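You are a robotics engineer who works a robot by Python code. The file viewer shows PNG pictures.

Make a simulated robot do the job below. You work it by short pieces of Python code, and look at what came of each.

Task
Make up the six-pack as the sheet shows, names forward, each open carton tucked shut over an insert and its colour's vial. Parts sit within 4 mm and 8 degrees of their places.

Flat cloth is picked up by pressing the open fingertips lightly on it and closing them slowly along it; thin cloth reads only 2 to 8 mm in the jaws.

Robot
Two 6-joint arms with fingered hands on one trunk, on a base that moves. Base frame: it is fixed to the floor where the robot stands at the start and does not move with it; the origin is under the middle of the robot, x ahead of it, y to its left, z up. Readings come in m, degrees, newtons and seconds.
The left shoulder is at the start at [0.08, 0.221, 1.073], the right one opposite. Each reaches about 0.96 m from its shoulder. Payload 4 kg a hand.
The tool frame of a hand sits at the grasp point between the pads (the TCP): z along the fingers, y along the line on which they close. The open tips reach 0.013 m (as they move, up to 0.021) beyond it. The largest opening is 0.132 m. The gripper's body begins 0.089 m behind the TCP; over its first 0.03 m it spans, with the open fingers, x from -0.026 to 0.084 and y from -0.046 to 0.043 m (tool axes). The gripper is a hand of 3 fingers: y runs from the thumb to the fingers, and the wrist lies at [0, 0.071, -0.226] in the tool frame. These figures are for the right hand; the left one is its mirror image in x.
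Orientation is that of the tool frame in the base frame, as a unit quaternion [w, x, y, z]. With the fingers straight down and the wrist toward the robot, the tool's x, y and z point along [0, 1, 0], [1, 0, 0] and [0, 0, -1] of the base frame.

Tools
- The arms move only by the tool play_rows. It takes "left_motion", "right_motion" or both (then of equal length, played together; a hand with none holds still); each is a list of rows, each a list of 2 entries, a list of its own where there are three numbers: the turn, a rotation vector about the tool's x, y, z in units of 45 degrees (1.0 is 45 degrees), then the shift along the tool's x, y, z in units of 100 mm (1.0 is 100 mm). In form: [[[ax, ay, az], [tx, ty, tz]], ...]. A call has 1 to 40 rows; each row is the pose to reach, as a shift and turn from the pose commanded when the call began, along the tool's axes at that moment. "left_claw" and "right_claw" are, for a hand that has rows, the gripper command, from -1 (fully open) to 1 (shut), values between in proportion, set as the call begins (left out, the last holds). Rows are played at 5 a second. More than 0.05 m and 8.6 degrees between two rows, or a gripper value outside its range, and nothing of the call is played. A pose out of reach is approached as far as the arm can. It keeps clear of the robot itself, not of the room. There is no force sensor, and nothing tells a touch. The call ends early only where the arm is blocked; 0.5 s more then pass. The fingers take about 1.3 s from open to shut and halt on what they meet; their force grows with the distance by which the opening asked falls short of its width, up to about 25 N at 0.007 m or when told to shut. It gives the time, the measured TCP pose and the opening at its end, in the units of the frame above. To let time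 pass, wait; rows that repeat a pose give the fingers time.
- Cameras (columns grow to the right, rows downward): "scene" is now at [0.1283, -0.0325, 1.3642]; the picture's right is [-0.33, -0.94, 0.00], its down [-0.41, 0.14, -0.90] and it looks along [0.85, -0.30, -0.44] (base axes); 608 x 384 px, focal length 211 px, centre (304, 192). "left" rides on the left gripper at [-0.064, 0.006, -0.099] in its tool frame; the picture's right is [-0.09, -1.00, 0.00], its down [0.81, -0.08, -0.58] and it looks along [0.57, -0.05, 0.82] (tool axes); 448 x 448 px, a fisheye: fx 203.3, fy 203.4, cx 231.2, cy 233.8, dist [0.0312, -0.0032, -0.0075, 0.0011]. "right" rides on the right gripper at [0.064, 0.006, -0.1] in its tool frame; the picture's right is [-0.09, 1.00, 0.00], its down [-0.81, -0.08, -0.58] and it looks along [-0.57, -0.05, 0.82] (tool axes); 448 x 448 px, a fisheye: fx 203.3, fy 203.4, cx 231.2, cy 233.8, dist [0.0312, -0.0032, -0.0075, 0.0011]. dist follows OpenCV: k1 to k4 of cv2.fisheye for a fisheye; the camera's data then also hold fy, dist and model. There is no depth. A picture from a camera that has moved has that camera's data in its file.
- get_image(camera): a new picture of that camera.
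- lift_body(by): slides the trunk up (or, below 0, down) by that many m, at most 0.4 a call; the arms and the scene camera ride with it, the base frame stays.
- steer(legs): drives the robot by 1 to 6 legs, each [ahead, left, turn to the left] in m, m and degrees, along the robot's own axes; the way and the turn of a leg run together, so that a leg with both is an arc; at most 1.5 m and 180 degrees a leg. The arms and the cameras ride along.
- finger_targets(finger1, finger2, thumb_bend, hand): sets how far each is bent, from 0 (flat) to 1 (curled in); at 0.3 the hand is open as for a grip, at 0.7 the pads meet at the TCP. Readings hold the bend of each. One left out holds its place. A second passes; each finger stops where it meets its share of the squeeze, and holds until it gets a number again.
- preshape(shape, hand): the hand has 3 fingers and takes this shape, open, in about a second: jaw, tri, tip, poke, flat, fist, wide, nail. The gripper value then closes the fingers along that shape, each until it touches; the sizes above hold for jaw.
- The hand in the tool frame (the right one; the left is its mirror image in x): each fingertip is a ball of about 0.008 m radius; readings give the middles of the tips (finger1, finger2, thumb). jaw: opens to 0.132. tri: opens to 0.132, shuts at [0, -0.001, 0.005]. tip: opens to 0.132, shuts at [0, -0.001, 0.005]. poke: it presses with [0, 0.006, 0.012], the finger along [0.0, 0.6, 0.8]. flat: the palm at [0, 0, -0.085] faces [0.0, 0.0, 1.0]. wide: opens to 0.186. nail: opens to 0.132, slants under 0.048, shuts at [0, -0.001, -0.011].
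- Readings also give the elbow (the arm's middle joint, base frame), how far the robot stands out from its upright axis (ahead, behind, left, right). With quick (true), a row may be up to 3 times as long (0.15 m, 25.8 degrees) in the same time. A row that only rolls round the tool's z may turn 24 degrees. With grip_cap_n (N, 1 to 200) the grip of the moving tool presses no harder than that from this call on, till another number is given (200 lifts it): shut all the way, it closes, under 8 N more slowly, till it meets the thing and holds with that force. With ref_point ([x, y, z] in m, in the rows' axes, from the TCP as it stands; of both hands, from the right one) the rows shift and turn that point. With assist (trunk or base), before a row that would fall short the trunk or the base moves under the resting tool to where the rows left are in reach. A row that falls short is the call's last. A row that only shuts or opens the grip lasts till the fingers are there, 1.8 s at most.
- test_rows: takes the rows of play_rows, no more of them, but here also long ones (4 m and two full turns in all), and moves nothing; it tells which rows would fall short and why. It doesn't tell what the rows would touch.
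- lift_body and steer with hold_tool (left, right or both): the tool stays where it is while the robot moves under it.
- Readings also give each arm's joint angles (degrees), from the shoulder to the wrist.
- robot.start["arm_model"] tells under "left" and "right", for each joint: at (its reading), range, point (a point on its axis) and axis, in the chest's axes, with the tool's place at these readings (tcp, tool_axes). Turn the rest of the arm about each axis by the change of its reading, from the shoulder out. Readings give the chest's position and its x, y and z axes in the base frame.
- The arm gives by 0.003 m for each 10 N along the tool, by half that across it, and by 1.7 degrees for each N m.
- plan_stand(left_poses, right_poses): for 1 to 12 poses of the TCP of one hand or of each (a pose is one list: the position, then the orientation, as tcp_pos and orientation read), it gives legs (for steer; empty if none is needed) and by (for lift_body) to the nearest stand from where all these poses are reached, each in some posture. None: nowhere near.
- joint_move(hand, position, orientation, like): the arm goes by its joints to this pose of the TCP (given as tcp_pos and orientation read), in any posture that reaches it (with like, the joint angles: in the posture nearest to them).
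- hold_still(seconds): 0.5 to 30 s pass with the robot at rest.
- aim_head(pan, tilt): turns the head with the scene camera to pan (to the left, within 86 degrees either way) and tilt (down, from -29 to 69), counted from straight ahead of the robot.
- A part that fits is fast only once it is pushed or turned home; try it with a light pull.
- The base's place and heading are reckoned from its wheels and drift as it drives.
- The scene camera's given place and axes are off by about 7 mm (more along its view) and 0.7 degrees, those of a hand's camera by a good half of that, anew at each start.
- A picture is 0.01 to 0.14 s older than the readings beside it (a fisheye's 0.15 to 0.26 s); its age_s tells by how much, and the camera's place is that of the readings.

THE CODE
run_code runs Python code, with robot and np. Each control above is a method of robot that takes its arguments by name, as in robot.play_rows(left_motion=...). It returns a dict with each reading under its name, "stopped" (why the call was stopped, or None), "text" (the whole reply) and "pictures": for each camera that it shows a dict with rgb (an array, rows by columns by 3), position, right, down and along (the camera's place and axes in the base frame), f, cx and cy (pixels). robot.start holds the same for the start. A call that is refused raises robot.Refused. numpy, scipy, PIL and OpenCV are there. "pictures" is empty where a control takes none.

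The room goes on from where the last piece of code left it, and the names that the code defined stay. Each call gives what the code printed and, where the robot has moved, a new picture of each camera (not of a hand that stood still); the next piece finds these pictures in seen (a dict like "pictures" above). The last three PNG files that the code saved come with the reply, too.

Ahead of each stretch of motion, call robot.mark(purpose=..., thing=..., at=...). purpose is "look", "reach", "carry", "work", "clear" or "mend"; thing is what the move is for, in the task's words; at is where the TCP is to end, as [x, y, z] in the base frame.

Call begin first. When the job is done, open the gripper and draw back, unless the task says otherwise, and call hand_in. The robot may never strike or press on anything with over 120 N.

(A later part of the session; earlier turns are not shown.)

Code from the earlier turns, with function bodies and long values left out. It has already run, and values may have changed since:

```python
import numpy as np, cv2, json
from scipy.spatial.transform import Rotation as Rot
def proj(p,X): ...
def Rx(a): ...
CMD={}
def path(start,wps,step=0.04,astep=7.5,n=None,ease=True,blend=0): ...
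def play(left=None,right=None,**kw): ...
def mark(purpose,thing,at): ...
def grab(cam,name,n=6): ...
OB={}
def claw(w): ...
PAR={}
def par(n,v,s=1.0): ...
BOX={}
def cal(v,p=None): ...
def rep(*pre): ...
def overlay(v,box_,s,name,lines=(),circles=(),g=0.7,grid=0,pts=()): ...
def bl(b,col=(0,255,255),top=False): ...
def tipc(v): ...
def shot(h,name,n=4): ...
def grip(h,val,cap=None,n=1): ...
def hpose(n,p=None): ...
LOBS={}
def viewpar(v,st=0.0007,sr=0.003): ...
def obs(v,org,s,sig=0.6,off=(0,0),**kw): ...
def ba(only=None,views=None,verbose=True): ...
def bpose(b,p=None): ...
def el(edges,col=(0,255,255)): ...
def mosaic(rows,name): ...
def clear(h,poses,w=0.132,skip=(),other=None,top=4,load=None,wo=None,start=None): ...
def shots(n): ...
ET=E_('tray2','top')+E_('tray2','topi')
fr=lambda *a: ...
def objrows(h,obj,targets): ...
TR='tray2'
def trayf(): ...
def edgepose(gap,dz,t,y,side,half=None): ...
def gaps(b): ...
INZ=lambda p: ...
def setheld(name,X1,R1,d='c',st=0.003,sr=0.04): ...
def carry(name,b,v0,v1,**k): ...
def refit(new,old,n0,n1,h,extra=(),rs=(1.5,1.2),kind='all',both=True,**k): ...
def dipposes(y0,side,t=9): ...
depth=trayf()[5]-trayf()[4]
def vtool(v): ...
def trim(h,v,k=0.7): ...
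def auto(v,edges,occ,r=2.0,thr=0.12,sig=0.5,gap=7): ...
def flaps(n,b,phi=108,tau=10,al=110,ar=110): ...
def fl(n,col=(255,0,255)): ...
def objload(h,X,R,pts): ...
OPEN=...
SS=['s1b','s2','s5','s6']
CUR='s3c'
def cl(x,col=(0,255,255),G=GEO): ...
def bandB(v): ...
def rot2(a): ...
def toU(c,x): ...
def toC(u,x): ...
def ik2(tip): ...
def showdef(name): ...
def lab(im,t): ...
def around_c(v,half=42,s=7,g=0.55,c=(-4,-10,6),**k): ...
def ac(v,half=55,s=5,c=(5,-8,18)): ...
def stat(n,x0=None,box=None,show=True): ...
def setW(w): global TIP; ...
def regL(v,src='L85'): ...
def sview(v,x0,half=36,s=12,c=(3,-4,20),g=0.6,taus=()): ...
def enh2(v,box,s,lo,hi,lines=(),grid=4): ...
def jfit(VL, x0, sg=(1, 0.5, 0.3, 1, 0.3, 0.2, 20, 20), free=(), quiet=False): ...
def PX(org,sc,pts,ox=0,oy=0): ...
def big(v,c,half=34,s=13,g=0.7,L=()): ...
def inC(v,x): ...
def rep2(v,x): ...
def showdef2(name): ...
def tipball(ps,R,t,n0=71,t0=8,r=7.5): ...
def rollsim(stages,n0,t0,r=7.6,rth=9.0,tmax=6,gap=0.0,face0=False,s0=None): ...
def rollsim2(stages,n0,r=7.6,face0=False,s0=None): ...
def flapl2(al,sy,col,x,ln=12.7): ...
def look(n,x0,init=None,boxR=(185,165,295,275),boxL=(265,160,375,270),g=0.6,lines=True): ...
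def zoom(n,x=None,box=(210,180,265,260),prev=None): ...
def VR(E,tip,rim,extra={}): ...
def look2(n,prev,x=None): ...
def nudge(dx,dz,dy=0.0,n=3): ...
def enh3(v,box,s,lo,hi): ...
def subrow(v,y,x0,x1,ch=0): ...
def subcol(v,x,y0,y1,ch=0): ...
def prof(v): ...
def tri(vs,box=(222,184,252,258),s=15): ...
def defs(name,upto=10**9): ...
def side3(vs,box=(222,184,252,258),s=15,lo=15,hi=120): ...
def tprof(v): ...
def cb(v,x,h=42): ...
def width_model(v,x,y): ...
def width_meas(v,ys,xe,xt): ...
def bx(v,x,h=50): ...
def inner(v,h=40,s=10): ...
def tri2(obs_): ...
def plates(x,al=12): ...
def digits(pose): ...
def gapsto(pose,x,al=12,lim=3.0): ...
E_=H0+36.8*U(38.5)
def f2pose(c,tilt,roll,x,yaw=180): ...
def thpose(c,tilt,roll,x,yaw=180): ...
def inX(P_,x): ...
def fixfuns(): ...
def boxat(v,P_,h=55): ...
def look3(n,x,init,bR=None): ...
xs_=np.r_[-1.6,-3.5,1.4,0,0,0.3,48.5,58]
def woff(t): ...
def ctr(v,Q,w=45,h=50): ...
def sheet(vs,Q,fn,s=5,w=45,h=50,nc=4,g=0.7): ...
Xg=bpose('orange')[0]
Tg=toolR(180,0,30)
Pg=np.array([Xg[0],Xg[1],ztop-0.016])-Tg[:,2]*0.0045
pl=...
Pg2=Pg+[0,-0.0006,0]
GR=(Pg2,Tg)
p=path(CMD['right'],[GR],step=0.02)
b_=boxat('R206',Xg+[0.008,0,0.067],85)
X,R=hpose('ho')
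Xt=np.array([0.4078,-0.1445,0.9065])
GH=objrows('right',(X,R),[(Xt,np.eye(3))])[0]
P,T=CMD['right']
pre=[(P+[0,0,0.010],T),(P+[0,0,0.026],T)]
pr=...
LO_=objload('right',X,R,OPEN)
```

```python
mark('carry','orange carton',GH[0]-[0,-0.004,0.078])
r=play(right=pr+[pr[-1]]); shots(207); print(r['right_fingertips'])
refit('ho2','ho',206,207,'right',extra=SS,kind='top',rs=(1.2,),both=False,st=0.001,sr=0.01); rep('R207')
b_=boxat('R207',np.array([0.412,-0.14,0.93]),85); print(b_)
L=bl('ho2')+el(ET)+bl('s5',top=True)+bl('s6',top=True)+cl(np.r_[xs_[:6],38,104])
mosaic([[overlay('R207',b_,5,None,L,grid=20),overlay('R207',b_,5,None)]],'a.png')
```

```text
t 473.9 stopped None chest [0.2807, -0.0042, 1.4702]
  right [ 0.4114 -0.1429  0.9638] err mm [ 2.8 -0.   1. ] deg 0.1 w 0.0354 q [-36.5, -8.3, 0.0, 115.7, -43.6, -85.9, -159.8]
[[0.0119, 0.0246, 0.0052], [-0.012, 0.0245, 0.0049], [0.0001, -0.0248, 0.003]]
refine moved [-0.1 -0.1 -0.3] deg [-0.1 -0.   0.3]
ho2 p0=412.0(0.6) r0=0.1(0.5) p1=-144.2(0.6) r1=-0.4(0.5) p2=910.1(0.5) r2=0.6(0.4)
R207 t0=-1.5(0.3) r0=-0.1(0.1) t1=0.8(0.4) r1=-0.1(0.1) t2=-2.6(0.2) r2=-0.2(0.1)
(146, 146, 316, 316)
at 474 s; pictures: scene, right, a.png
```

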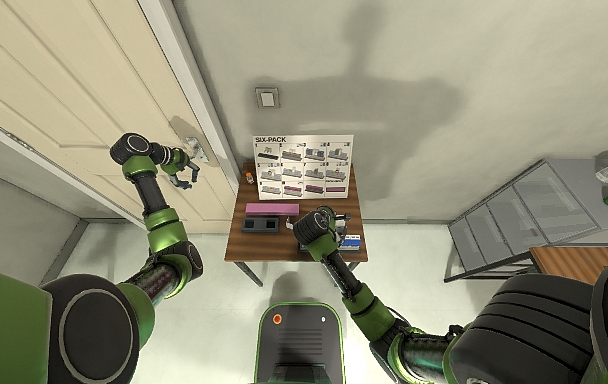

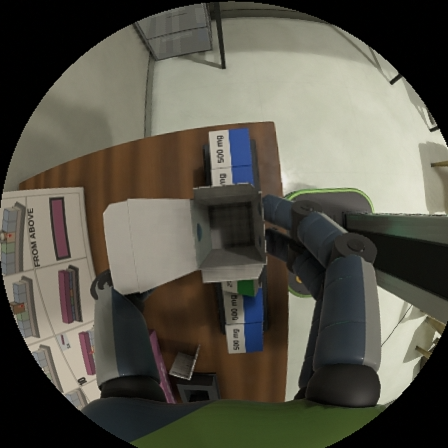

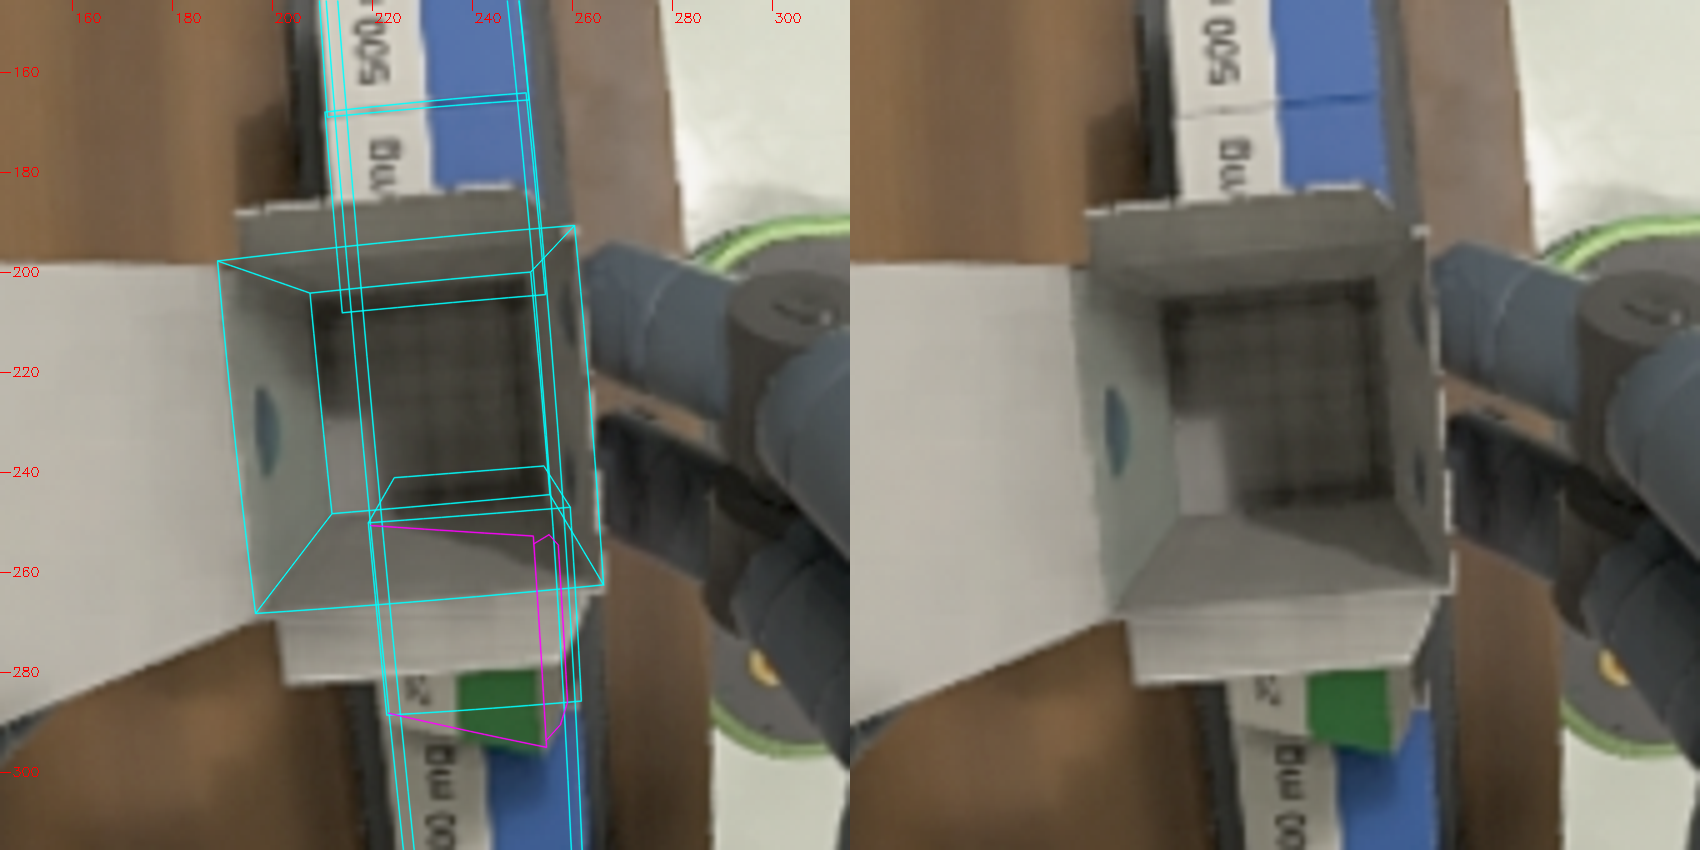

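```python
gy=-0.1197; ZT=0.8948
def lpose(dy,dz,a,x=0.4078):
    R=Rx(-a); return np.array([x,gy+dy/1000,ZT+dz/1000])-R@[0,0.0191,0],R
print(Rx(-8)@[0,0,1])
X,R=hpose('ho2'); X=X-[0.0015,0,0]
D=[lpose(-4.5,9,3),lpose(-3.8,3,6),lpose(-3.3,-1,7.6),lpose(-3.0,-2.7,8)]
p=objrows('right',(X,R),D); clear('right',p,w=0.036,skip=('table',))
r=play(right=p+[p[-1]]); shot('right','R208')
refit('ho3','ho2',207,208,'right',extra=SS,kind='top',rs=(1.2,),both=False,st=0.001,sr=0.01); rep('R208')
def lr(n):
    X,R=hpose(n); print('L',np.round((X+R@[0,0.0191,0]-[0.4078,gy,ZT])*1000,1),'R',np.round((X+R@[0,-0.0191,0]-[0.4078,gy,ZT])*1000,1),np.round(np.degrees(Rot.from_matrix(R).as_rotvec()),1))
lr('ho3')
b_=(146,110,316,330)
L=bl('ho3')+el(ET)+bl('s5',top=True)+bl('s6',top=True)+bl('s2',top=True)+cl(np.r_[xs_[:6],38,104])
mosaic([[overlay('R208',b_,5,None,L,grid=20),overlay('R208',b_,5,None)]],'a.png')
```

```text
[0.     0.1392 0.9903]
right rows 4 step 0.007 3.2 margin 13 dq 3 | glid 7mm r3 f; s3c 35mm r3 f; s5 45mm r3 th; s2 55mm r3 f
t 475.0 stopped None chest [0.2807, -0.0041, 1.4703]
  right [ 0.4089 -0.1337  0.9477] err mm [ 2.7 -1.   1. ] deg 0.1 w 0.0341 q [-41.4, -5.5, 0.0, 107.4, -50.9, -88.6, -157.3]
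refine moved [ 0.1 -0.2  0.5] deg [ 0.1  0.  -0.1]
ho3 p0=409.4(0.5) r0=-8.1(0.5) p1=-143.7(0.6) r1=0.5(0.5) p2=892.4(0.5) r2=0.1(0.4)
R208 t0=-1.4(0.3) r0=0.2(0.1) t1=0.6(0.4) r1=0.0(0.1) t2=0.1(0.3) r2=-0.1(0.1)
L [ 1.5 -5.1 -5.1] R [  1.6 -42.9   0.3] [-8.1  0.5  0.1]
at 475 s; pictures: scene, right, a.png
```

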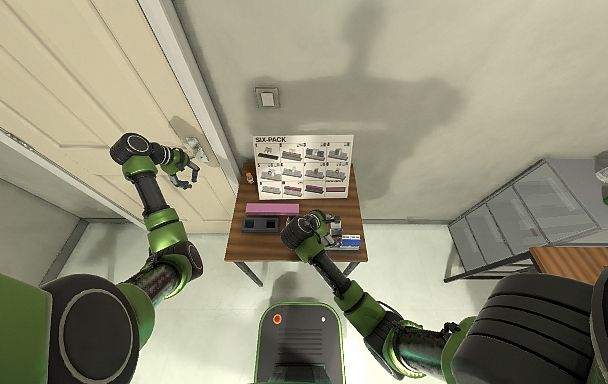

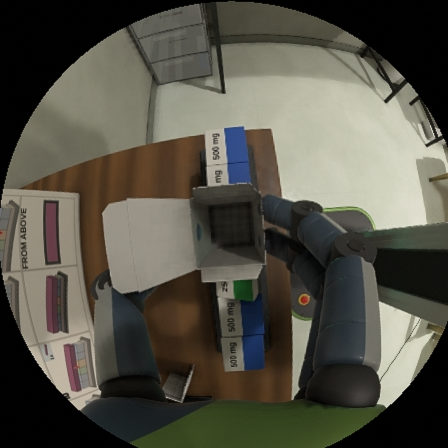

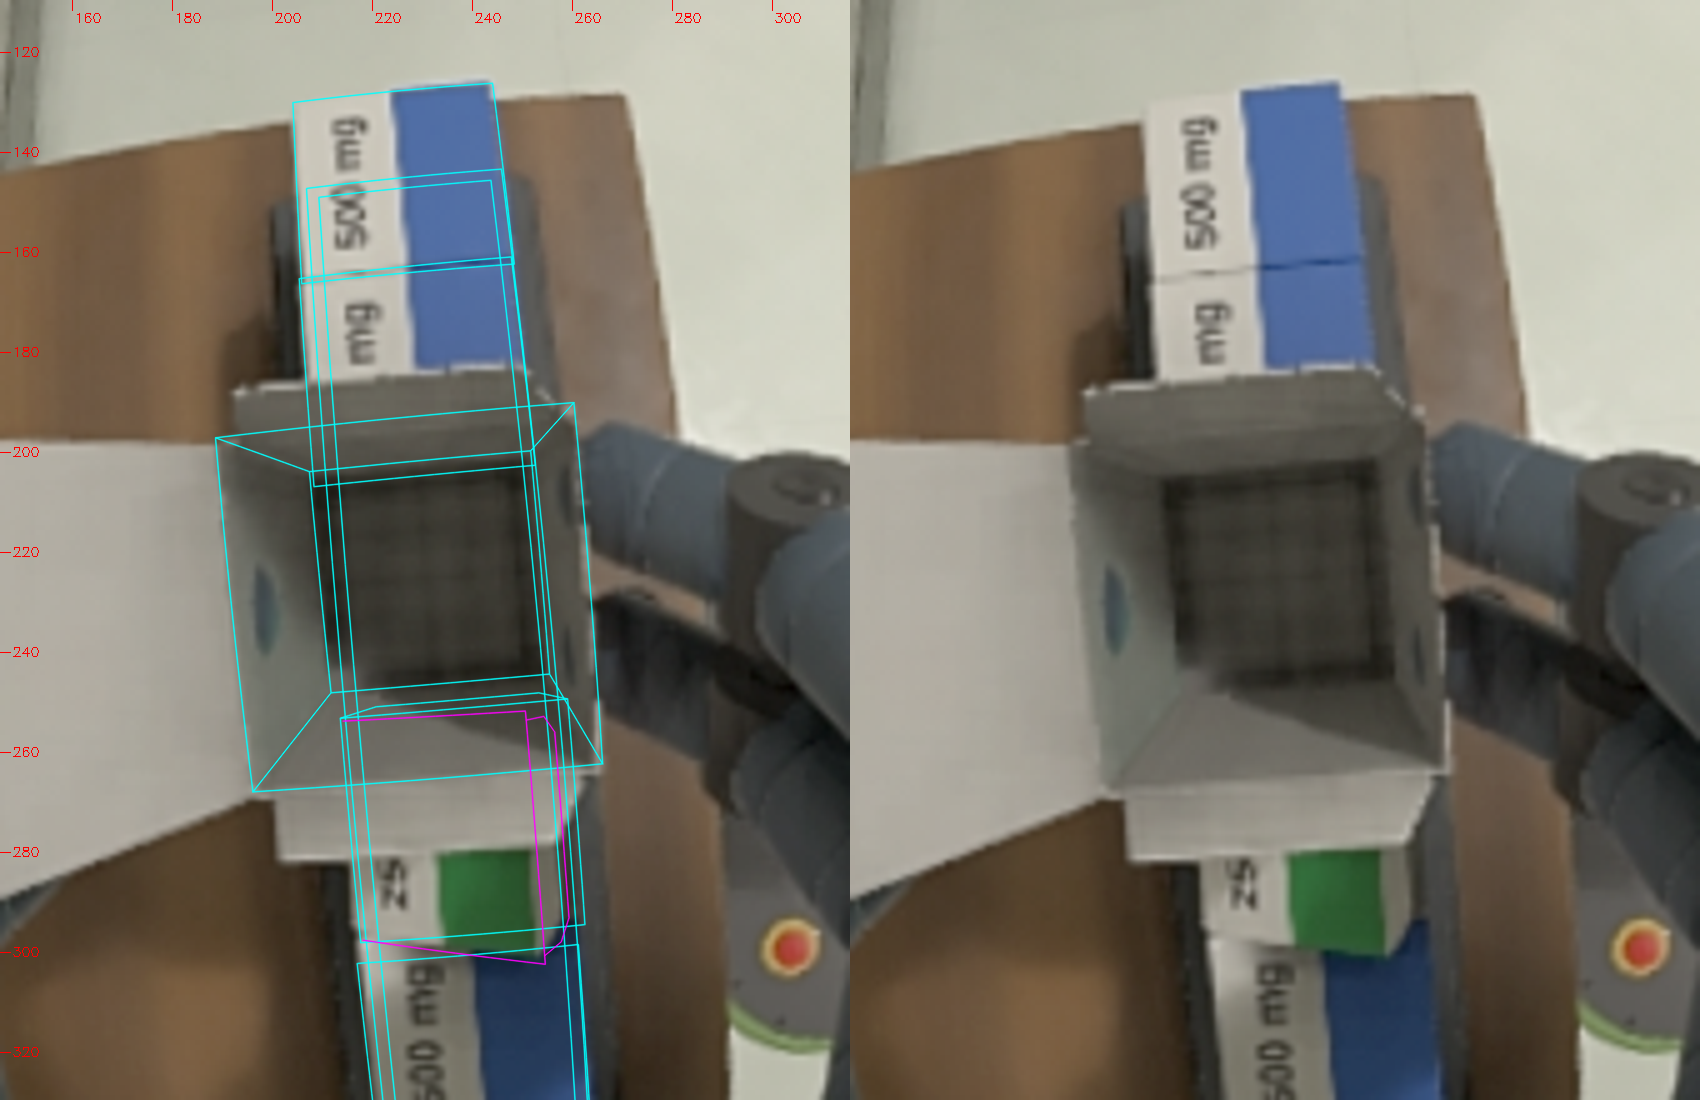

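```python
gy=-0.1205
X,R=hpose('ho3')
D=[lpose(-1.8,-4.2,7.6),lpose(0.6,-3.9,6.5),lpose(1.0,-4.2,5.5),lpose(1.0,-8,4),lpose(0.8,-14,2.2),lpose(0.4,-22,0.8)]
p=objrows('right',(X,R),D); clear('right',p,w=0.036,skip=('table',))
r=play(right=p+[p[-1]]); shot('right','R209')
refit('ho4','ho3',208,209,'right',extra=SS,kind='top',rs=(1.2,),both=False,st=0.001,sr=0.01); rep('R209'); lr('ho4')
L=bl('ho4')+el(ET)+bl('s5',top=True)+bl('s6',top=True)+bl('s2',top=True)+cl(np.r_[xs_[:6],38,104])
b_=(146,100,316,340)
mosaic([[overlay('R209',b_,5,None,L,grid=20),overlay('R209',b_,5,None)]],'a.png')
```

```text
right rows 6 step 0.009 1.8 margin 16 dq 2 | glid 3mm r4 f; s3c 20mm r5 f; s5 28mm r5 th; s2 47mm r5 f
t 476.7 stopped None chest [0.2806, -0.0042, 1.4702]
  right [ 0.4052 -0.1361  0.9302] err mm [ 1.  -0.9  1.9] deg 0.4 w 0.0341 q [-38.6, -8.7, 0.0, 109.8, -45.7, -83.3, -154.1]
refine moved [ 0.3 -0.1  0.1] deg [ 0.1  0.2 -0.1]
ho4 p0=406.8(0.5) r0=-1.2(0.5) p1=-139.8(0.6) r1=-0.1(0.5) p2=873.2(0.5) r2=0.0(0.4)
R209 t0=-1.8(0.2) r0=0.2(0.1) t1=1.4(0.4) r1=-0.0(0.1) t2=-0.5(0.3) r2=-0.2(0.1)
L [ -1.   -0.2 -22. ] R [ -1.  -38.4 -21.2] [-1.2 -0.1  0. ]
at 477 s; pictures: scene, right, a.png
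```

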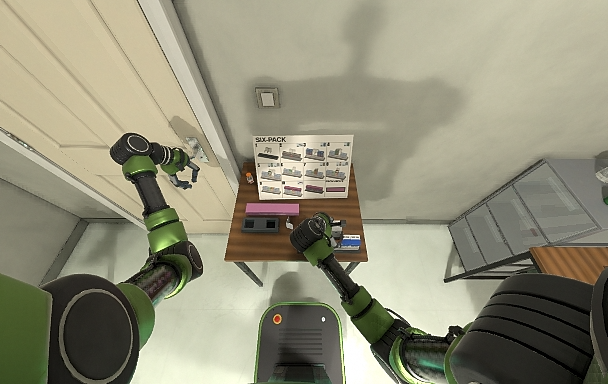

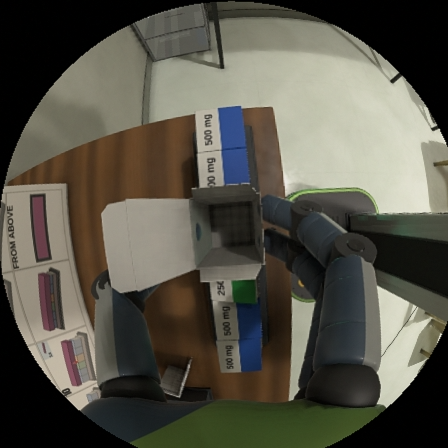

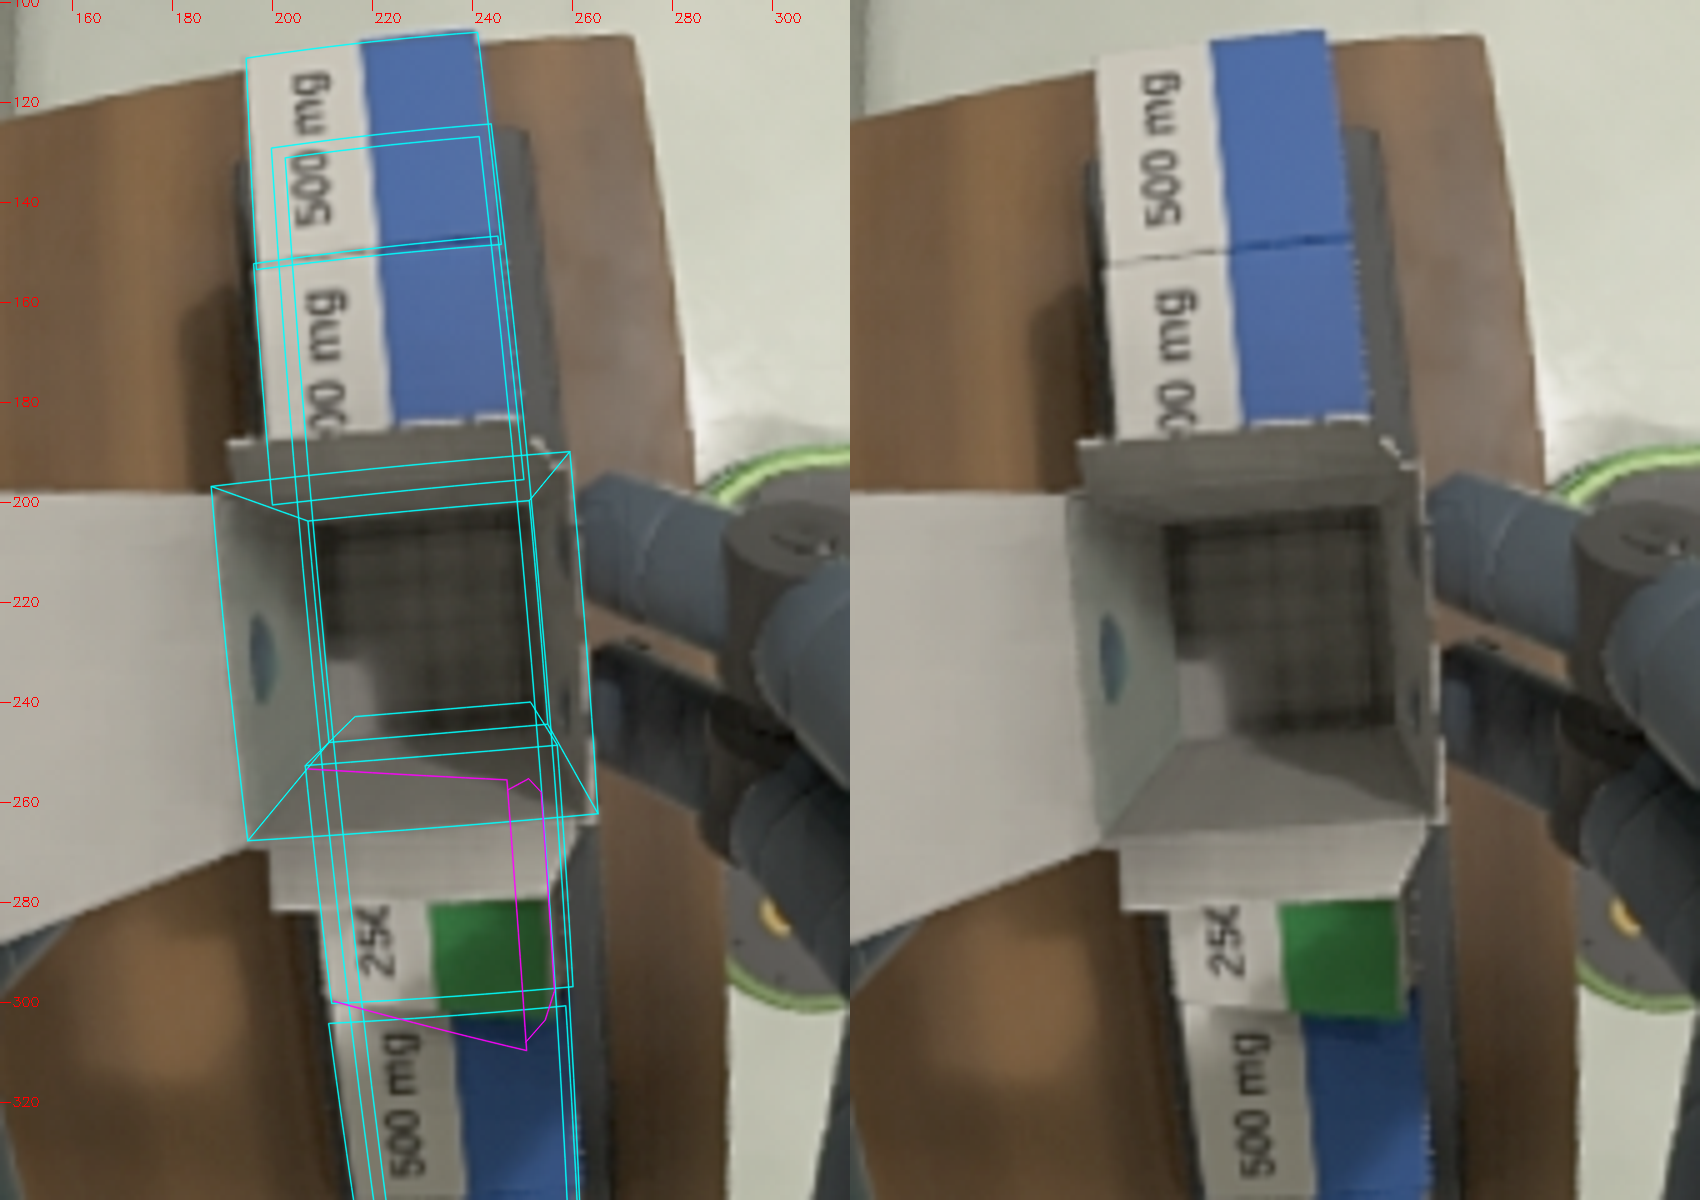

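```python
y0=-0.1400-PAR[TR+'.y']; g0=trayf()[2]-PAR['c.d']/2; print(y0,g0)
X,R=hpose('ho4')
D=[edgepose(0.002,0.012,3,y0,1),edgepose(0.0025,0.005,6,y0,1)]+dipposes(y0,1); p=objrows('right',(X,R),D); clear('right',p,w=0.036,skip=('table',))
r=play(right=p+[p[-1]]); shot('right','R210')
refit('ho5','ho4',209,210,'right',extra=SS,kind='top',rs=(1.2,),both=False,st=0.001,sr=0.01); rep('R210'); gaps('ho5'); lr('ho5')
L=bl('ho5')+el(ET)+bl('s5',top=True)+bl('s6',top=True)+bl('s2',top=True)
b_=(146,80,316,370)
mosaic([[overlay('R210',b_,4.5,None,L,grid=20),overlay('R210',b_,4.5,None)]],'a.png')
```

```text
-0.020688964111948968 0.0008017538088864358
right rows 9 step 0.009 3.3 margin 12 dq 3 | glid -1mm r5 f; s3c 5mm r7 f; s5 8mm r8 f; tray2 33mm r8 f
t 479.0 stopped None chest [0.2804, -0.0043, 1.4702]
  right [ 0.4093 -0.1364  0.9038] err mm [0.5 0.2 2.5] deg 0.2 w 0.0341 q [-36.5, -7.7, 0.0, 105.5, -42.9, -80.7, -153.9]
refine moved [-0.1 -0.1  0.3] deg [ 0.1  0.1 -0.1]
ho5 p0=406.8(0.5) r0=0.7(0.5) p1=-137.9(0.5) r1=2.3(0.5) p2=849.3(0.4) r2=-0.5(0.4)
R210 t0=0.8(0.3) r0=-0.3(0.1) t1=0.1(0.3) r1=-0.3(0.1) t2=-1.4(0.2) r2=0.3(0.1)
{'FLB': [-0.6, 0.6, -1.2], 'FRB': [-1.0, -37.5, -1.6], 'BLB': [-2.2, 0.3, -2.7], 'BRB': [-2.6, -37.9, -3.2]}
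L [ -0.8   1.7 -45.3] R [ -1.2 -36.5 -45.7] [ 0.7  2.3 -0.5]
at 479 s; pictures: scene, right, a.png
```

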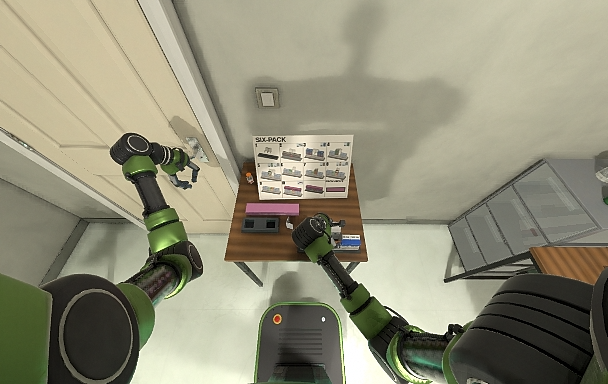

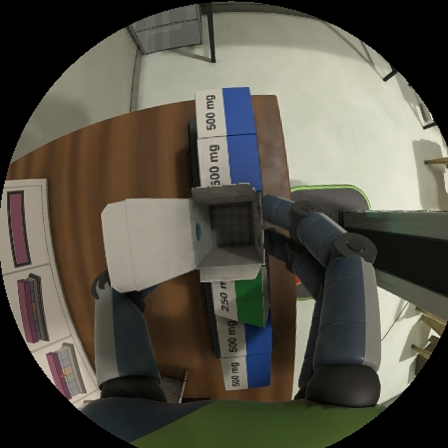

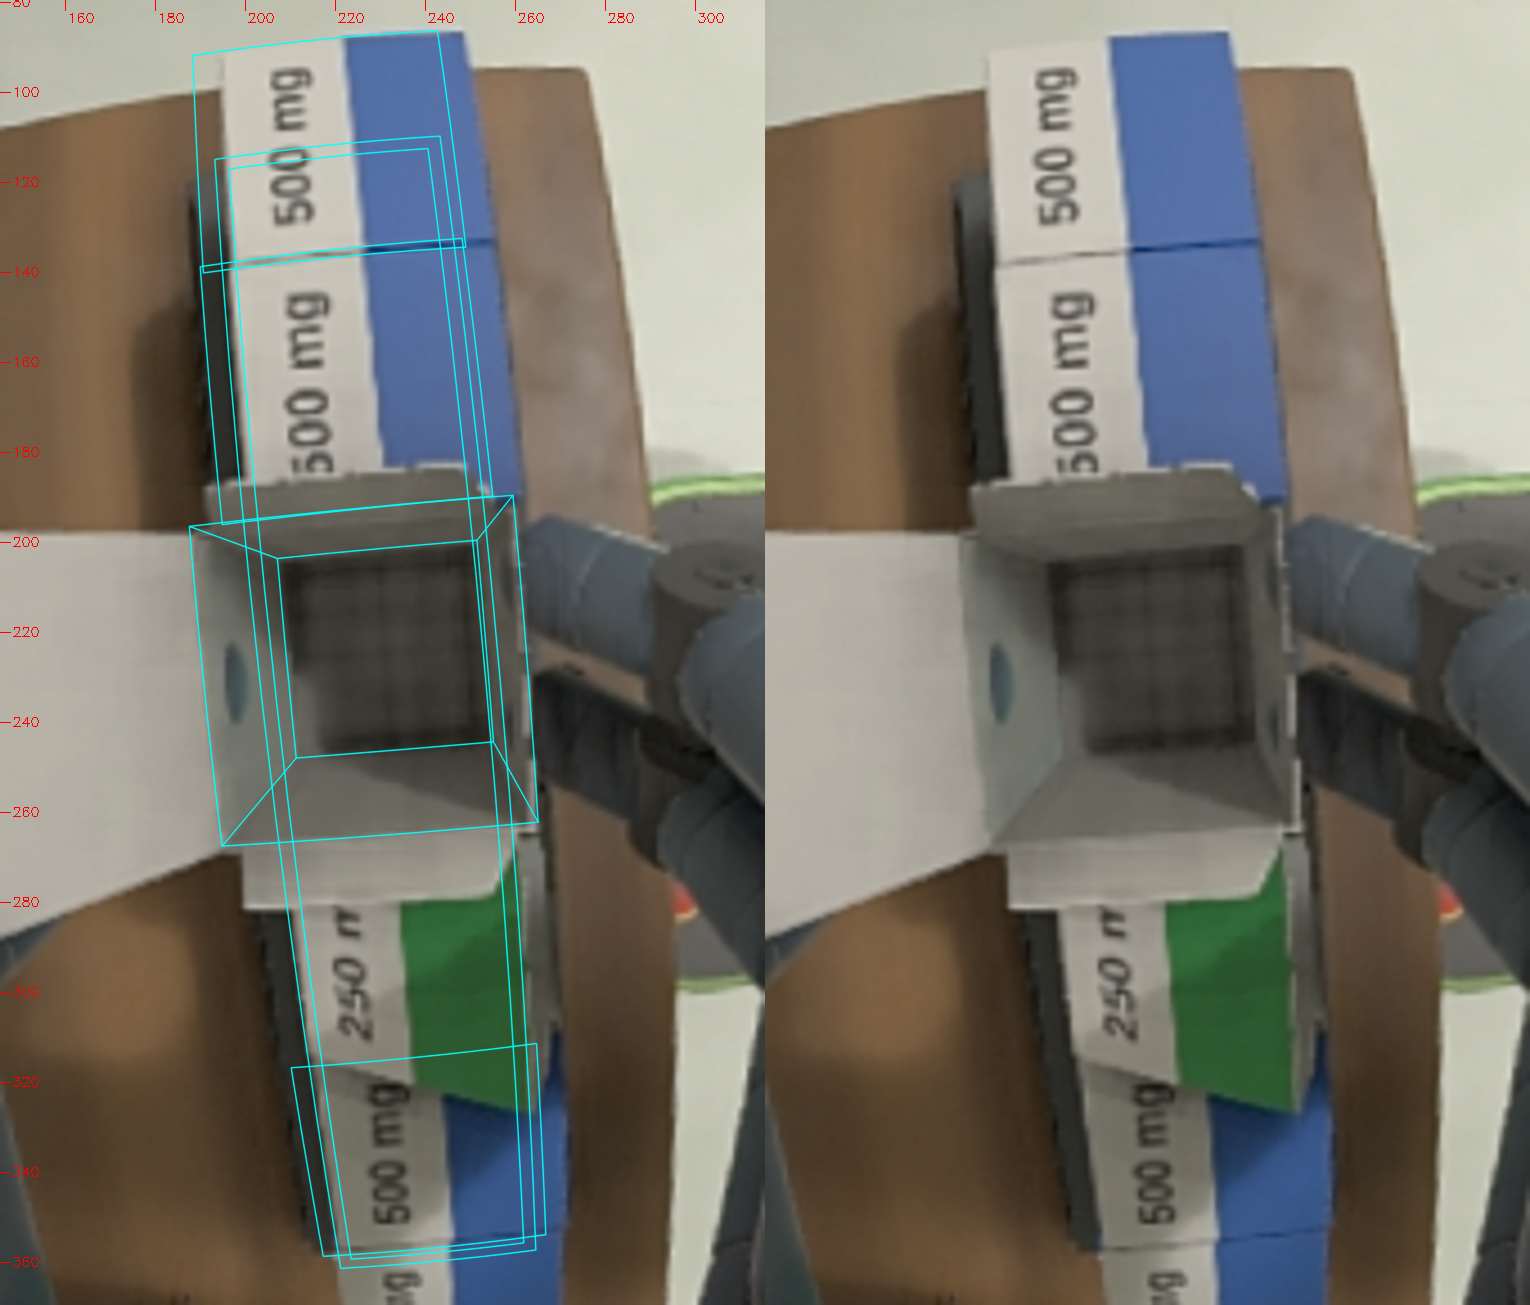

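```python
print([k for k in PAR if k.startswith('nest')],[k for k in BOX])
LOBS['R210']=[]
for k in range(3): PAR[f'R210.t{k}']=PAR[f'R209.t{k}']; PAR[f'R210.r{k}']=PAR[f'R209.r{k}']
rep('R210')
for v in('R209','R210'):
    L=E_('table','top')
    print(v,np.round(vtool(v)[0],4))
carry('ho5','ho4','R209','R210',st=0.001,sr=0.01); gaps('ho5'); lr('ho5')
L=bl('ho5')+el(ET)+bl('s5',top=True)+bl('s6',top=True)+bl('s2',top=True)+el(E_('table','top'))+(el(E_('nest','top')) if 'nest' in BOX else [])
b_=(170,80,310,400)
mosaic([[overlay('R209',b_,4.5,None,el(ET)+el(E_('table','top'))+(el(E_('nest','top')) if 'nest' in BOX else []),g=0.55),overlay('R210',b_,4.5,None,L,g=0.55),overlay('R210',b_,4.5,None,g=0.55)]],'a.png')
u=proj(cal('L207'),[0.408,-0.14,0.87]); print(u)
shot('left','L210',8); s_=grab('scene','S210',8)
```

```text
['nest.d', 'nest.w', 'nest.h', 'nest.x', 'nest.y', 'nest.a', 'nest.t', 'nestb.e', 'nestb.h'] ['table', 'tray', 'nest', 'lid', 'b1', 'b2', 'b3', 'b4', 'orange', 'green', 'tray2', 'tray3', 's1', 's2', 's1b', 's6', 's5', 's3', 's3b', 's3c']
R210 t0=-1.8(0.3) r0=0.2(0.1) t1=1.4(0.3) r1=-0.0(0.1) t2=-0.5(0.2) r2=-0.2(0.1)
R209 [ 0.4071 -0.1365  0.9291]
R210 [ 0.4116 -0.1363  0.9041]
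{'FLB': [1.3, 0.1, -2.5], 'FRB': [1.2, -38.1, -2.5], 'BLB': [-0.4, 0.0, -4.1], 'BRB': [-0.4, -38.1, -4.1]}
L [  1.    1.3 -46.6] R [  1.  -36.9 -46.6] [0.1 2.5 0.1]
[[292.4244 344.4955]]
at 479 s; pictures: a.png
```

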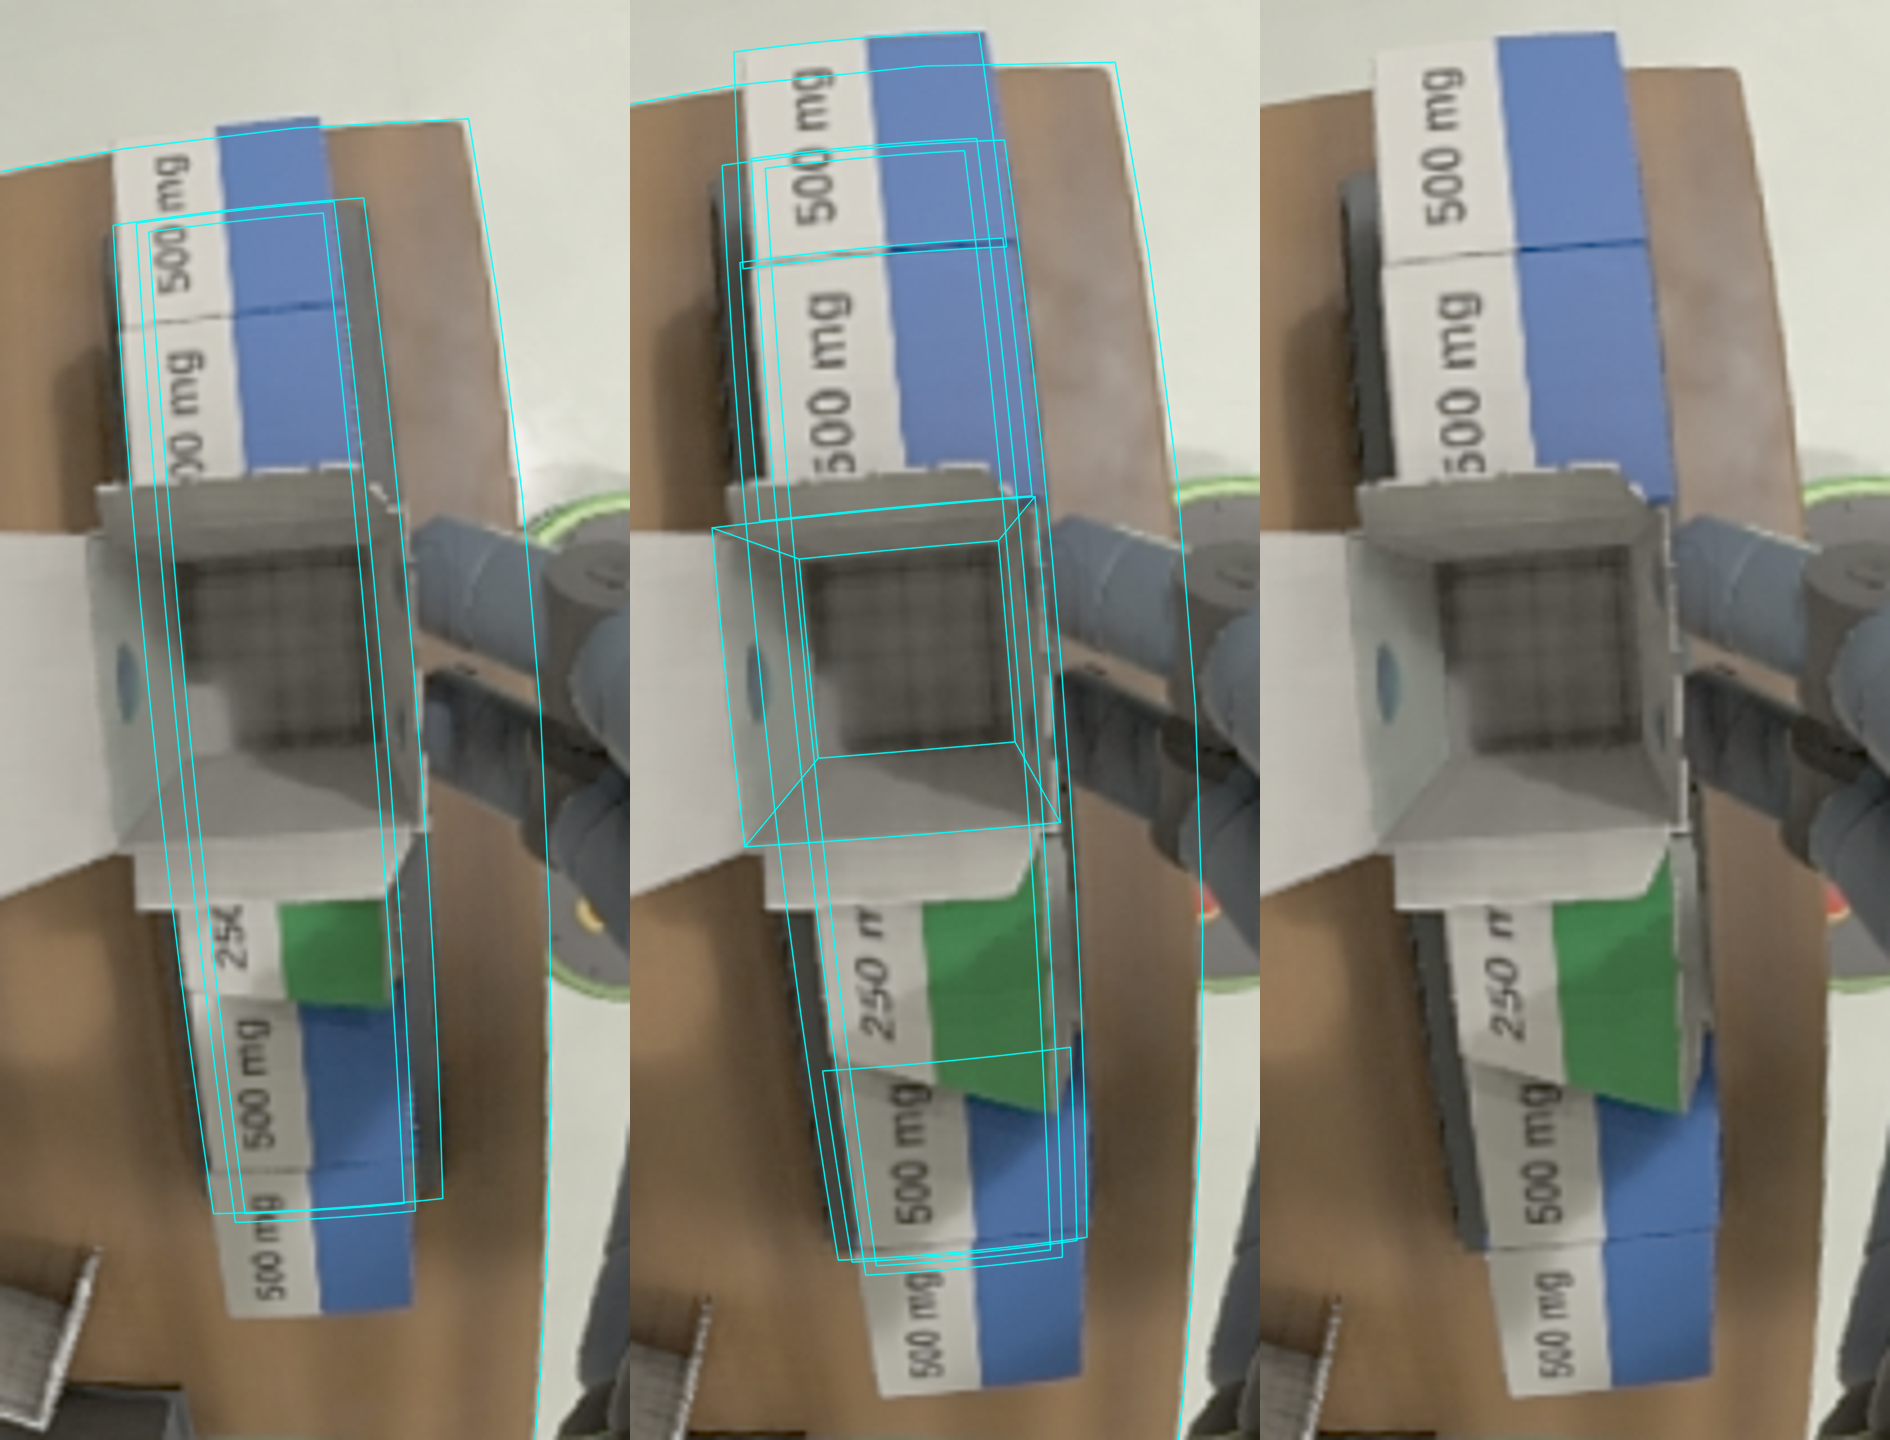

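```python
X,R=hpose('ho5'); X=X-[0.0005,0,0.0012]
y0=-0.1403-PAR[TR+'.y']-0.0004
p=objrows('right',(X,R),[edgepose(g0,-0.009,1.2,y0,1),edgepose(g0,-0.0135,0.3,y0,1)])
r=play(right=p+[p[-1]]); shot('right','R211')
mosaic([[overlay(v,(170,60,310,400),4.2,None,g=0.55) for v in('R210','R211')]],'a.png')
```

```text
t 479.7 stopped None chest [0.2804, -0.0042, 1.4702]
  right [ 0.4063 -0.1389  0.8954] err mm [-0.5 -0.1  3. ] deg 0.2 w 0.0341 q [-37.1, -9.0, 0.0, 104.8, -44.8, -78.4, -151.0]
at 480 s; pictures: scene, right, a.png
```

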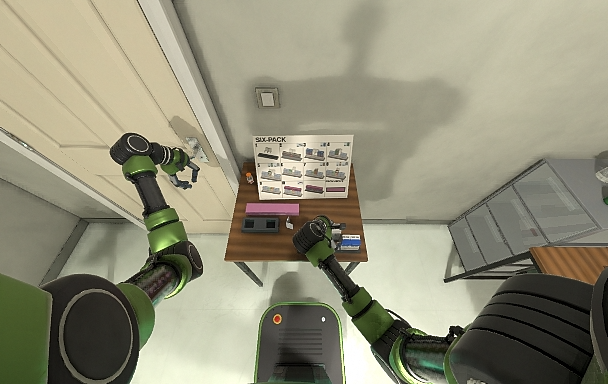

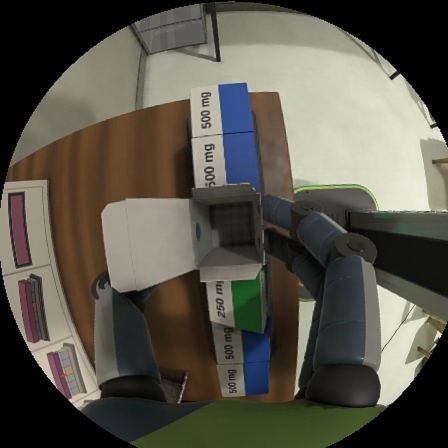

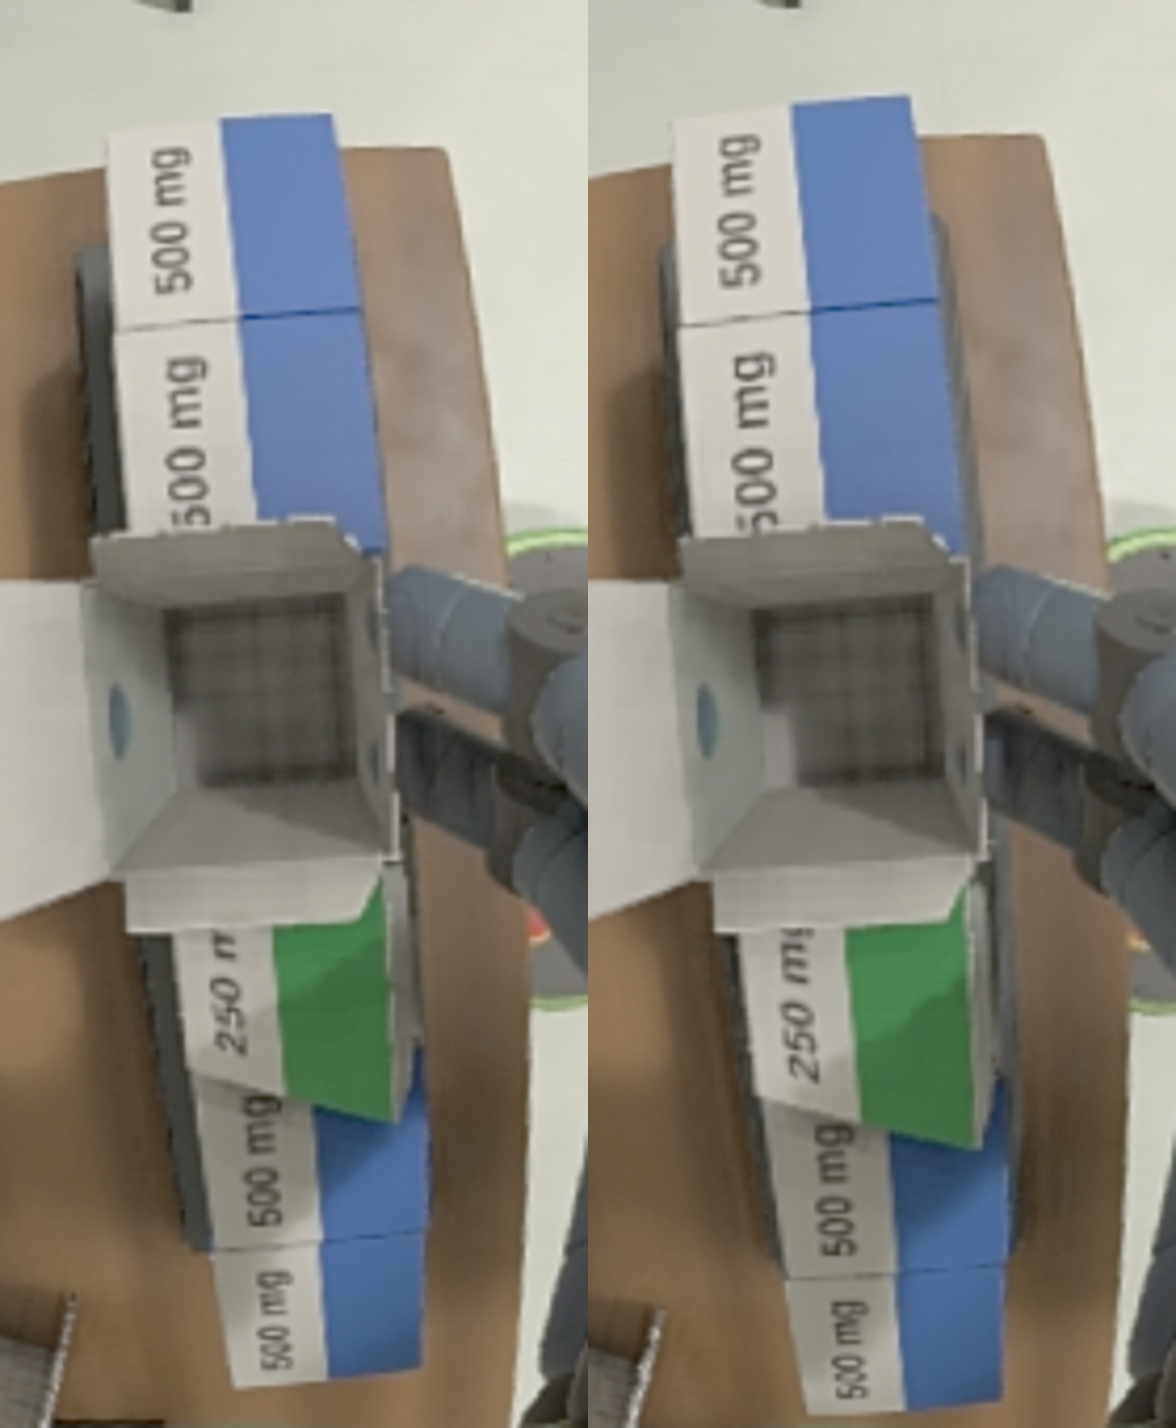

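```python
P,T=CMD['right']; dz=depth+0.0135
p=[(P+[0.0003,0,dz*0.55],T),(P+[0.0005,0.0003,dz+0.001],T),(P+[0.0005,0.0004,dz-0.0008],T)]
r=play(right=p+[p[-1]]); shot('right','R212')
mark('clear','orange carton',CMD['right'][0])
r=play(right=[CMD['right']]*2,right_claw=claw(0.10),grip_cap_n=200); shot('right','R213',8)
par('s4.x',0.408,0.002);par('s4.y',-0.1402,0.002);par('s4.a',0.002,0.03); BOX['s4']=('c',INZ); flaps('of','s4',118.3,0,114,110)
viewpar('R213')
for k in range(3): PAR[f'R213.t{k}']=PAR[f'R209.t{k}']; PAR[f'R213.r{k}']=PAR[f'R209.r{k}']
for r_ in(3,1.5):
    auto('R213',[e for b in SS for e in E_(b,'top')]+ET+E_('table','top')+E_('lid'),[TR,'s4',CUR,'lid']+SS,r=r_); ba(only=fr(),views=['R213'],verbose=False)
rep('R213')
b_=(110,50,310,400)
mosaic([[overlay('R212',b_,3,None,g=0.55),overlay('R213',b_,3,None,bl('s4')+[l for b in SS for l in bl(b,top=True)]+fl('of')+el(E_('table','top')),g=0.55,grid=20),overlay('R213',b_,3,None,g=0.55)]],'a.png')
overlay('R213',(170,165,290,295),8,'b.png',g=0.55,grid=10)
```

```text
t 480.6 stopped None chest [0.2806, -0.0042, 1.4703]
  right [ 0.4077 -0.1392  0.8834] err mm [ 0.4 -0.8  1.9] deg 0.2 w 0.0341 q [-37.3, -8.9, 0.0, 102.9, -45.1, -77.3, -149.6]
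t 482.2 stopped None chest [0.2807, -0.0042, 1.4702]
  right [ 0.4077 -0.1395  0.8829] err mm [ 0.4 -1.   1.4] deg 0.2 w 0.101 q [-37.2, -8.9, 0.0, 102.9, -45.1, -77.2, -149.6]
R213 t0=-1.5(0.2) r0=-0.1(0.1) t1=1.7(0.3) r1=-0.1(0.1) t2=-0.0(0.1) r2=-0.1(0.1)
at 482 s; pictures: scene, right, a.png, b.png
```

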